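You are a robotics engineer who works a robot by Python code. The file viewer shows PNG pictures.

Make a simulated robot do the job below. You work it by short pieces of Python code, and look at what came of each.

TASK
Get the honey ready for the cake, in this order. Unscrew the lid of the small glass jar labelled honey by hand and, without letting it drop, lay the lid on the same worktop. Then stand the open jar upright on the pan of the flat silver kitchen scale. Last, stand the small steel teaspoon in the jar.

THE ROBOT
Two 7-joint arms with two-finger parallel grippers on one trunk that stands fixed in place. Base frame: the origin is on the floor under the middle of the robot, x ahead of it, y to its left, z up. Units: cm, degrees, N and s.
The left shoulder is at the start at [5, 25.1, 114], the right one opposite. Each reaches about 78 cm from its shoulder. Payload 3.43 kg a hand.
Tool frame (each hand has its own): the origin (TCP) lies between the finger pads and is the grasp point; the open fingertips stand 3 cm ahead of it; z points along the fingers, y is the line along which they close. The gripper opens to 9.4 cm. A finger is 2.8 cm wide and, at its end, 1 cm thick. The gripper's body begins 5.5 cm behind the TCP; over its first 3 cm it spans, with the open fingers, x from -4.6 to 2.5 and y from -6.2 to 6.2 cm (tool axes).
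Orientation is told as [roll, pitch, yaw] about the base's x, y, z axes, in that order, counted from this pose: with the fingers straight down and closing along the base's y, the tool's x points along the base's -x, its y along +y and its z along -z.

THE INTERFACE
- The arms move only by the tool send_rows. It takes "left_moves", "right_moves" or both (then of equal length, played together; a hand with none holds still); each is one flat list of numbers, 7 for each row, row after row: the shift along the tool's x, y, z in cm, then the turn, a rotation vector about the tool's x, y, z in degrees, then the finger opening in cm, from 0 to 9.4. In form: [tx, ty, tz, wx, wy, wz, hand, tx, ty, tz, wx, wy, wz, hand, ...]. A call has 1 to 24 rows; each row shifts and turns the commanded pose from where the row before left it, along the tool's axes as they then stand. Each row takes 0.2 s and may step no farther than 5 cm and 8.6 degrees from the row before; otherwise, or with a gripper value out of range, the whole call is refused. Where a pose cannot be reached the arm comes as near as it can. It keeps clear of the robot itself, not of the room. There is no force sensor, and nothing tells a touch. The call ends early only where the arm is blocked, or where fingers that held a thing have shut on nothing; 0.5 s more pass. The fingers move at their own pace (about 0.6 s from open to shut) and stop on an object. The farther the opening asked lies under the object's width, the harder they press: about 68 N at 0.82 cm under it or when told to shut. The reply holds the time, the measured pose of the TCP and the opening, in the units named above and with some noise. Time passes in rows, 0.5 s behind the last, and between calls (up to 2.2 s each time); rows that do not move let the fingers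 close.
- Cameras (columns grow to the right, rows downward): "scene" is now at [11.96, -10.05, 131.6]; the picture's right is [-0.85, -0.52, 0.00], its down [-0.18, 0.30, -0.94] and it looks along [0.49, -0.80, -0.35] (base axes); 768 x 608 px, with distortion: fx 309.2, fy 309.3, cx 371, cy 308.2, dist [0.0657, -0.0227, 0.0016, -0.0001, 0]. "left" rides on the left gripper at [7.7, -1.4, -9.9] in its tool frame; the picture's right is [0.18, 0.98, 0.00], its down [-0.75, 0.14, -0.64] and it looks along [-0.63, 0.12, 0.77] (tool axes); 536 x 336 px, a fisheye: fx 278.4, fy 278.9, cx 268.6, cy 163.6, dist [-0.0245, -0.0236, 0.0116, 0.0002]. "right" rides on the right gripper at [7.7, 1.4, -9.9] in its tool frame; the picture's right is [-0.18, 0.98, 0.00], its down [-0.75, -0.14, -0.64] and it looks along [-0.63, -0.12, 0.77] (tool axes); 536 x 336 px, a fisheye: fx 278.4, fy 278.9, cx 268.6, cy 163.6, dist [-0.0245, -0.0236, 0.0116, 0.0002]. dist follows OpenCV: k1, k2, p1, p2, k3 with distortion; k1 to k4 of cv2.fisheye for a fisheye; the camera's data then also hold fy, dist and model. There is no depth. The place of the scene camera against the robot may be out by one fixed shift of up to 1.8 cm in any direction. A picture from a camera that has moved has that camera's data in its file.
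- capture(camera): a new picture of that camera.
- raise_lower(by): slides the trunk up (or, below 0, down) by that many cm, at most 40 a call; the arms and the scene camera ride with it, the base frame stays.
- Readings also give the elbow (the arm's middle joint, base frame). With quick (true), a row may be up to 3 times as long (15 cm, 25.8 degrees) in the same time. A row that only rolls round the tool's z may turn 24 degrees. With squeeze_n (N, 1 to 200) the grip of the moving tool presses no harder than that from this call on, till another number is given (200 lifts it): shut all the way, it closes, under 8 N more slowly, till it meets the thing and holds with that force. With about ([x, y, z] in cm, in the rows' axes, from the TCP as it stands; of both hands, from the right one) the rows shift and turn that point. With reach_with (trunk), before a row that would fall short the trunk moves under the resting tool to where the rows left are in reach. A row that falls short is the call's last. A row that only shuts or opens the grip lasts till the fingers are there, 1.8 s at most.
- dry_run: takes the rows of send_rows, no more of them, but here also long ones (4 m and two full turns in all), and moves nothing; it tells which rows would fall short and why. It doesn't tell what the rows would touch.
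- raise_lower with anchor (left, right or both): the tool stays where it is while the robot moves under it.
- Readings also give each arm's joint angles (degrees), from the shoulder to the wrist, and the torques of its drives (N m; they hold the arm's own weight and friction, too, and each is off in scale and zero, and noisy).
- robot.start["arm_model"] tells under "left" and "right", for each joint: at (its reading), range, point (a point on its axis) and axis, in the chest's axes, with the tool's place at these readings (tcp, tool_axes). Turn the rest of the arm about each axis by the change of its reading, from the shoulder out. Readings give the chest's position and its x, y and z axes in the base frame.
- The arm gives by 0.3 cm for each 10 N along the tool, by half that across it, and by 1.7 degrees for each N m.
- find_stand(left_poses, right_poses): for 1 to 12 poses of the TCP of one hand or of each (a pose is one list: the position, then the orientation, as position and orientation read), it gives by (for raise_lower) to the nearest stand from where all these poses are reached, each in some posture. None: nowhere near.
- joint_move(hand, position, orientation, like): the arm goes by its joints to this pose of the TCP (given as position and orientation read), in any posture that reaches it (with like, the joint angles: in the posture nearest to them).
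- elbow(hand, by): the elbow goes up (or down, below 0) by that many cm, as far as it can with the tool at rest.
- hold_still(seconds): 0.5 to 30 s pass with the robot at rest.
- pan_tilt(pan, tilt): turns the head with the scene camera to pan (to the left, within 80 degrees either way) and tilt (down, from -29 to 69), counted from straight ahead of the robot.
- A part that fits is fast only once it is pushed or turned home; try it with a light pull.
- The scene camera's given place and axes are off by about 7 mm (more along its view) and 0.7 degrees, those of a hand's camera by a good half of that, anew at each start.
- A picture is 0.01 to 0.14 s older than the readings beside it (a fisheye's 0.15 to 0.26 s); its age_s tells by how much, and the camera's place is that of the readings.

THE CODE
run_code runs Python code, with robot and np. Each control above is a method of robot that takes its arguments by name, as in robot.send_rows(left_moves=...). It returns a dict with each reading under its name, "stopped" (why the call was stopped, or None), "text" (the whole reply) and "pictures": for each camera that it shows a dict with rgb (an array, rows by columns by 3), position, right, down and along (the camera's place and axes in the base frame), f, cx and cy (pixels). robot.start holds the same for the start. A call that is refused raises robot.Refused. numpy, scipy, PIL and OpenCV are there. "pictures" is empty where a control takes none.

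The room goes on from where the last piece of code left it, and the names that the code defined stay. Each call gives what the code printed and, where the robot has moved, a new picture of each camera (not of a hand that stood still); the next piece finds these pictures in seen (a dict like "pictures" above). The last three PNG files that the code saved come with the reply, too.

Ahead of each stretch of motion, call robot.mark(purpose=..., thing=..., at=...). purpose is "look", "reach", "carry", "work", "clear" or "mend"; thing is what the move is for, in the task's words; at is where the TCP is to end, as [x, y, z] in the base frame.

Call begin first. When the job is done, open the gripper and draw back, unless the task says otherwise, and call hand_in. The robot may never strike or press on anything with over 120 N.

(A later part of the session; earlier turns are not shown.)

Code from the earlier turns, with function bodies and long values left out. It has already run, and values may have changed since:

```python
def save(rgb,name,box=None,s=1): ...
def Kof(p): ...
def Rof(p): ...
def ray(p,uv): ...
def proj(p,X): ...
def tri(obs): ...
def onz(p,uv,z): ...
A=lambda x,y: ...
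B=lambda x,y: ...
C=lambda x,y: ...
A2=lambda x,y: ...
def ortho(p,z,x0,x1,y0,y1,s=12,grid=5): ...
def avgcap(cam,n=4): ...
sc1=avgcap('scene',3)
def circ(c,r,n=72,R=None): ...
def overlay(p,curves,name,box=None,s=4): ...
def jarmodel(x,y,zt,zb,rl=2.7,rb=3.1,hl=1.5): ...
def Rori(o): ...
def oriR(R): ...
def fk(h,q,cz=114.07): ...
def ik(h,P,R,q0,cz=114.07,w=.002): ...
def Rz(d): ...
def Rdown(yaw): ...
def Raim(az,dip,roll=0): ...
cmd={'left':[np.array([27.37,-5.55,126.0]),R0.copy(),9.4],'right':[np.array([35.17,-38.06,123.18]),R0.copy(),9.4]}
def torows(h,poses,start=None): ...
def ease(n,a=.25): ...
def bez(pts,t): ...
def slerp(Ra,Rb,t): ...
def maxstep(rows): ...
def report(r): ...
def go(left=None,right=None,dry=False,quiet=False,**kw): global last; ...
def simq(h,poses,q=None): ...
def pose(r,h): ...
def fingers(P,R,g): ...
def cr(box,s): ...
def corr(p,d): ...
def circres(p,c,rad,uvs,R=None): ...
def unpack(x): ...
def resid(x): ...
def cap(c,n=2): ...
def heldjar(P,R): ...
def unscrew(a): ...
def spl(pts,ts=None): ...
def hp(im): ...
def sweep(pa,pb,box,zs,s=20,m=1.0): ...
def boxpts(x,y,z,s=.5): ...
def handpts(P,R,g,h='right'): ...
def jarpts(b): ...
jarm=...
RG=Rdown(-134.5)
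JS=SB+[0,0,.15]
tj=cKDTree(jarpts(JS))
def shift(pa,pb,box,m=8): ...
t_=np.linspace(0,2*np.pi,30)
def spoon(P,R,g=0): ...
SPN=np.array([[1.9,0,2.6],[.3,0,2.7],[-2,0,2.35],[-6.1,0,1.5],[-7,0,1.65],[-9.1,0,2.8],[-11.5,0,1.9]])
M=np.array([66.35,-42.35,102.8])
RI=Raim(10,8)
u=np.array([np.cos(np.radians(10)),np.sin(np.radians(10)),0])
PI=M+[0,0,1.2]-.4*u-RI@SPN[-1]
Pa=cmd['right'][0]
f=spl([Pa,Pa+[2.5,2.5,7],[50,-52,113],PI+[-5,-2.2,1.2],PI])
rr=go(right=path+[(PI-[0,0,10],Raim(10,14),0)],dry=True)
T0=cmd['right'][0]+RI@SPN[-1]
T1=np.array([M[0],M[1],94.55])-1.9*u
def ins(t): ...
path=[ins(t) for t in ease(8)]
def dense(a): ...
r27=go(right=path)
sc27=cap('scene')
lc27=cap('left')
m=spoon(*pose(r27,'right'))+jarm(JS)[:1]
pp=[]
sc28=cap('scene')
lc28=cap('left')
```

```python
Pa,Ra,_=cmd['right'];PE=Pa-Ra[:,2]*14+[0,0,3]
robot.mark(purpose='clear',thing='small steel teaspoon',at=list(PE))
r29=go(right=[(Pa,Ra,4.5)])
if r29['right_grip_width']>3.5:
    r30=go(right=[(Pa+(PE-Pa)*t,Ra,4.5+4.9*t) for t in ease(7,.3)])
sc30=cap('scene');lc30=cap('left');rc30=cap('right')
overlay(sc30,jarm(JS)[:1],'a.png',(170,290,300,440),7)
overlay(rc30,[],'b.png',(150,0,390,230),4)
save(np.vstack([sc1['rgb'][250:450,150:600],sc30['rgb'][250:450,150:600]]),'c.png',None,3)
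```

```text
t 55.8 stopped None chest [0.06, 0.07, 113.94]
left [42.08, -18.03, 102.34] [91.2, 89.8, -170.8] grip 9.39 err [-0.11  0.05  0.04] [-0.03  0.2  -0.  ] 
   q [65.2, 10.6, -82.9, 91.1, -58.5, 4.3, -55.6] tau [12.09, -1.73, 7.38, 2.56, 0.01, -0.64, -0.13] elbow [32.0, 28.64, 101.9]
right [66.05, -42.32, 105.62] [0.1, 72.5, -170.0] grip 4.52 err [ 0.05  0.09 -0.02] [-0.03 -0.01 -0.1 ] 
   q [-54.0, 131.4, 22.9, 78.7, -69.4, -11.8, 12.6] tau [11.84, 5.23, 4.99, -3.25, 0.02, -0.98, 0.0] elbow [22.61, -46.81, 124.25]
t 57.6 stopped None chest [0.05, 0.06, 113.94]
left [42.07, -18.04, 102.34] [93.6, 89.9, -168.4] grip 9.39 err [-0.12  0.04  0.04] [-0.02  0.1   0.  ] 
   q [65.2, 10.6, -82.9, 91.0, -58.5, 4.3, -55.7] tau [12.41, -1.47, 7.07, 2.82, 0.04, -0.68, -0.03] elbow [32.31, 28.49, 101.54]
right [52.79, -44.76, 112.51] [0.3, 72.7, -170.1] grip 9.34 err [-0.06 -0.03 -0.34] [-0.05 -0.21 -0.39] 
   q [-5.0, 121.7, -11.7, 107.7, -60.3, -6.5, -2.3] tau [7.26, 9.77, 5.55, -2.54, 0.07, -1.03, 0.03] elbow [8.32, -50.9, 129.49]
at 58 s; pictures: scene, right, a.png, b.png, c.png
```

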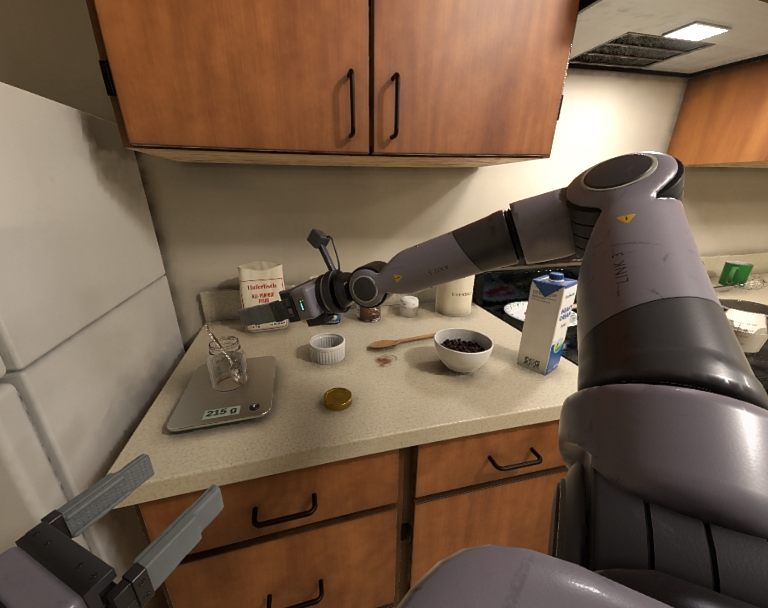

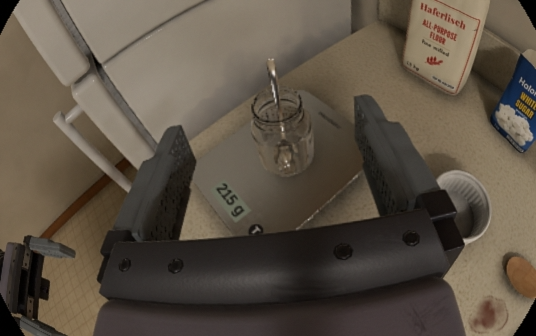

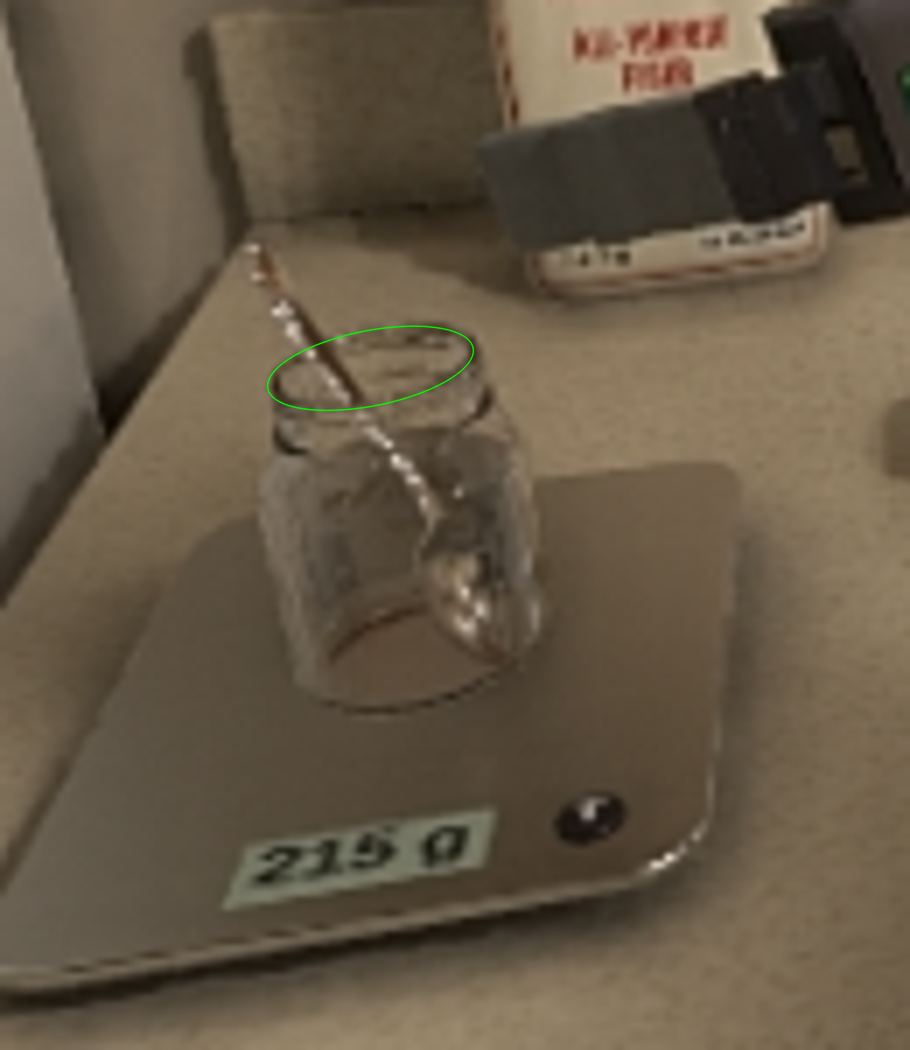

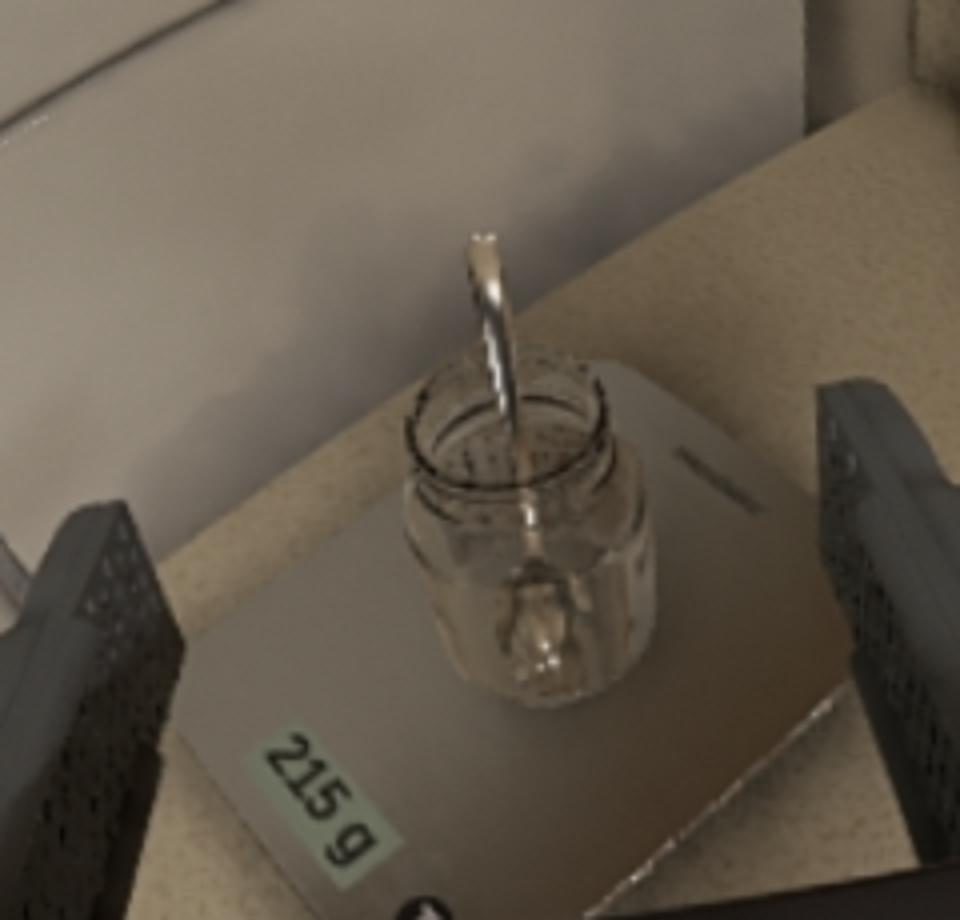

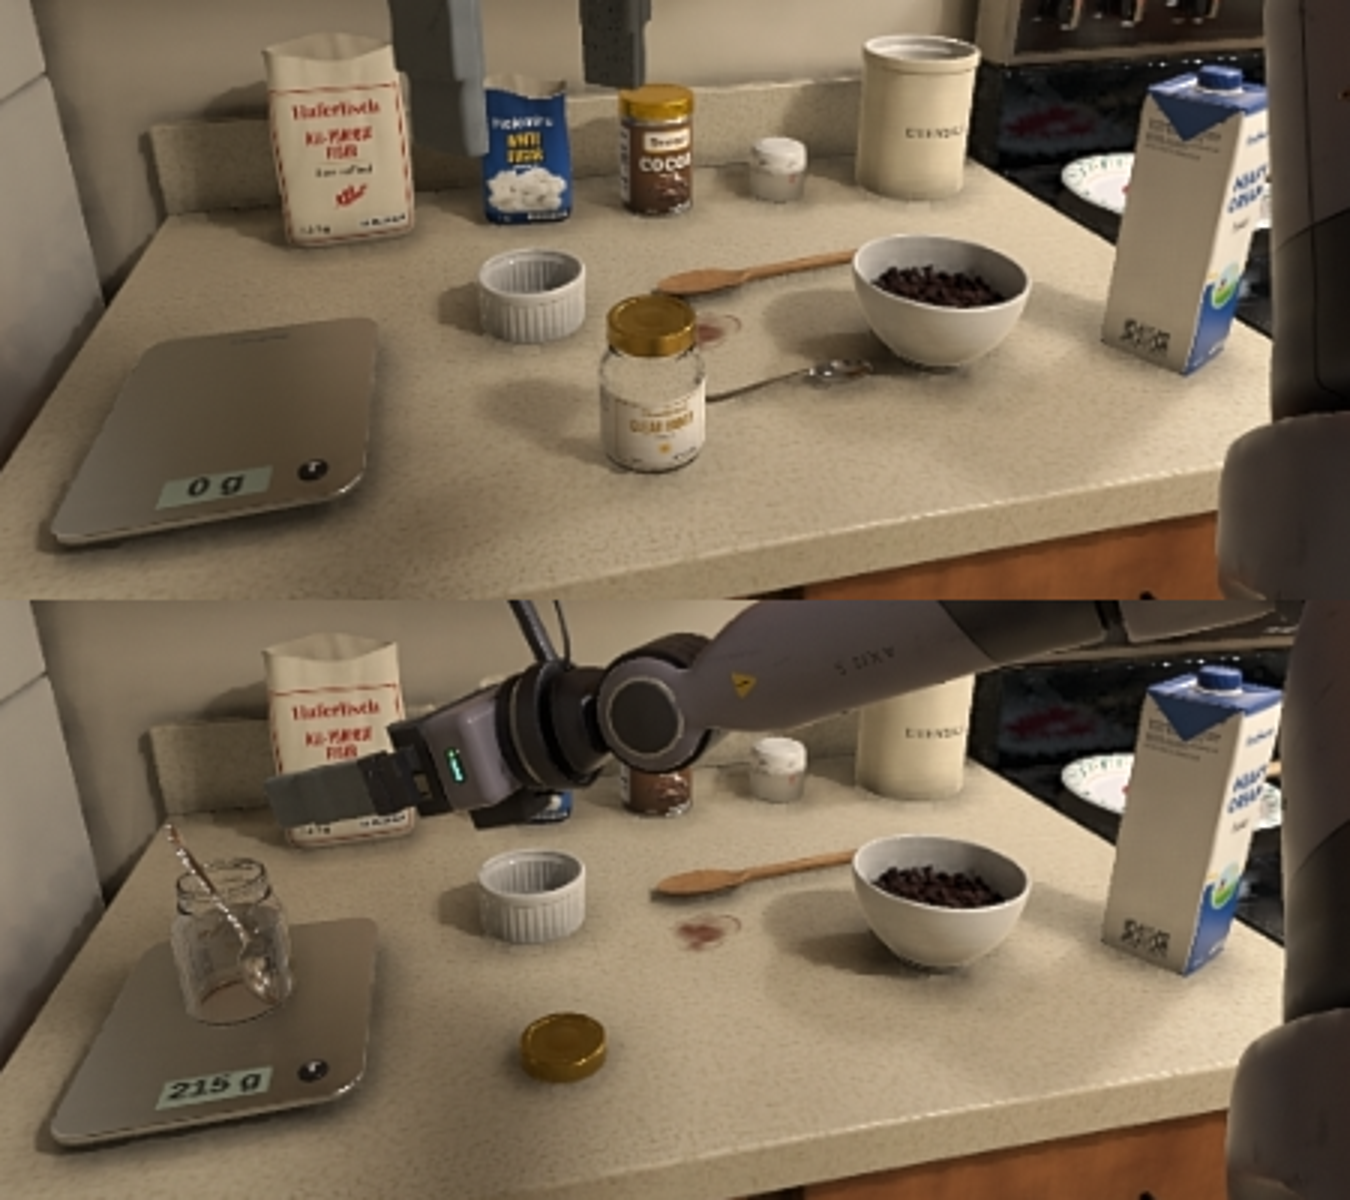

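Request:
hand_in()

```text
Handed in.
```

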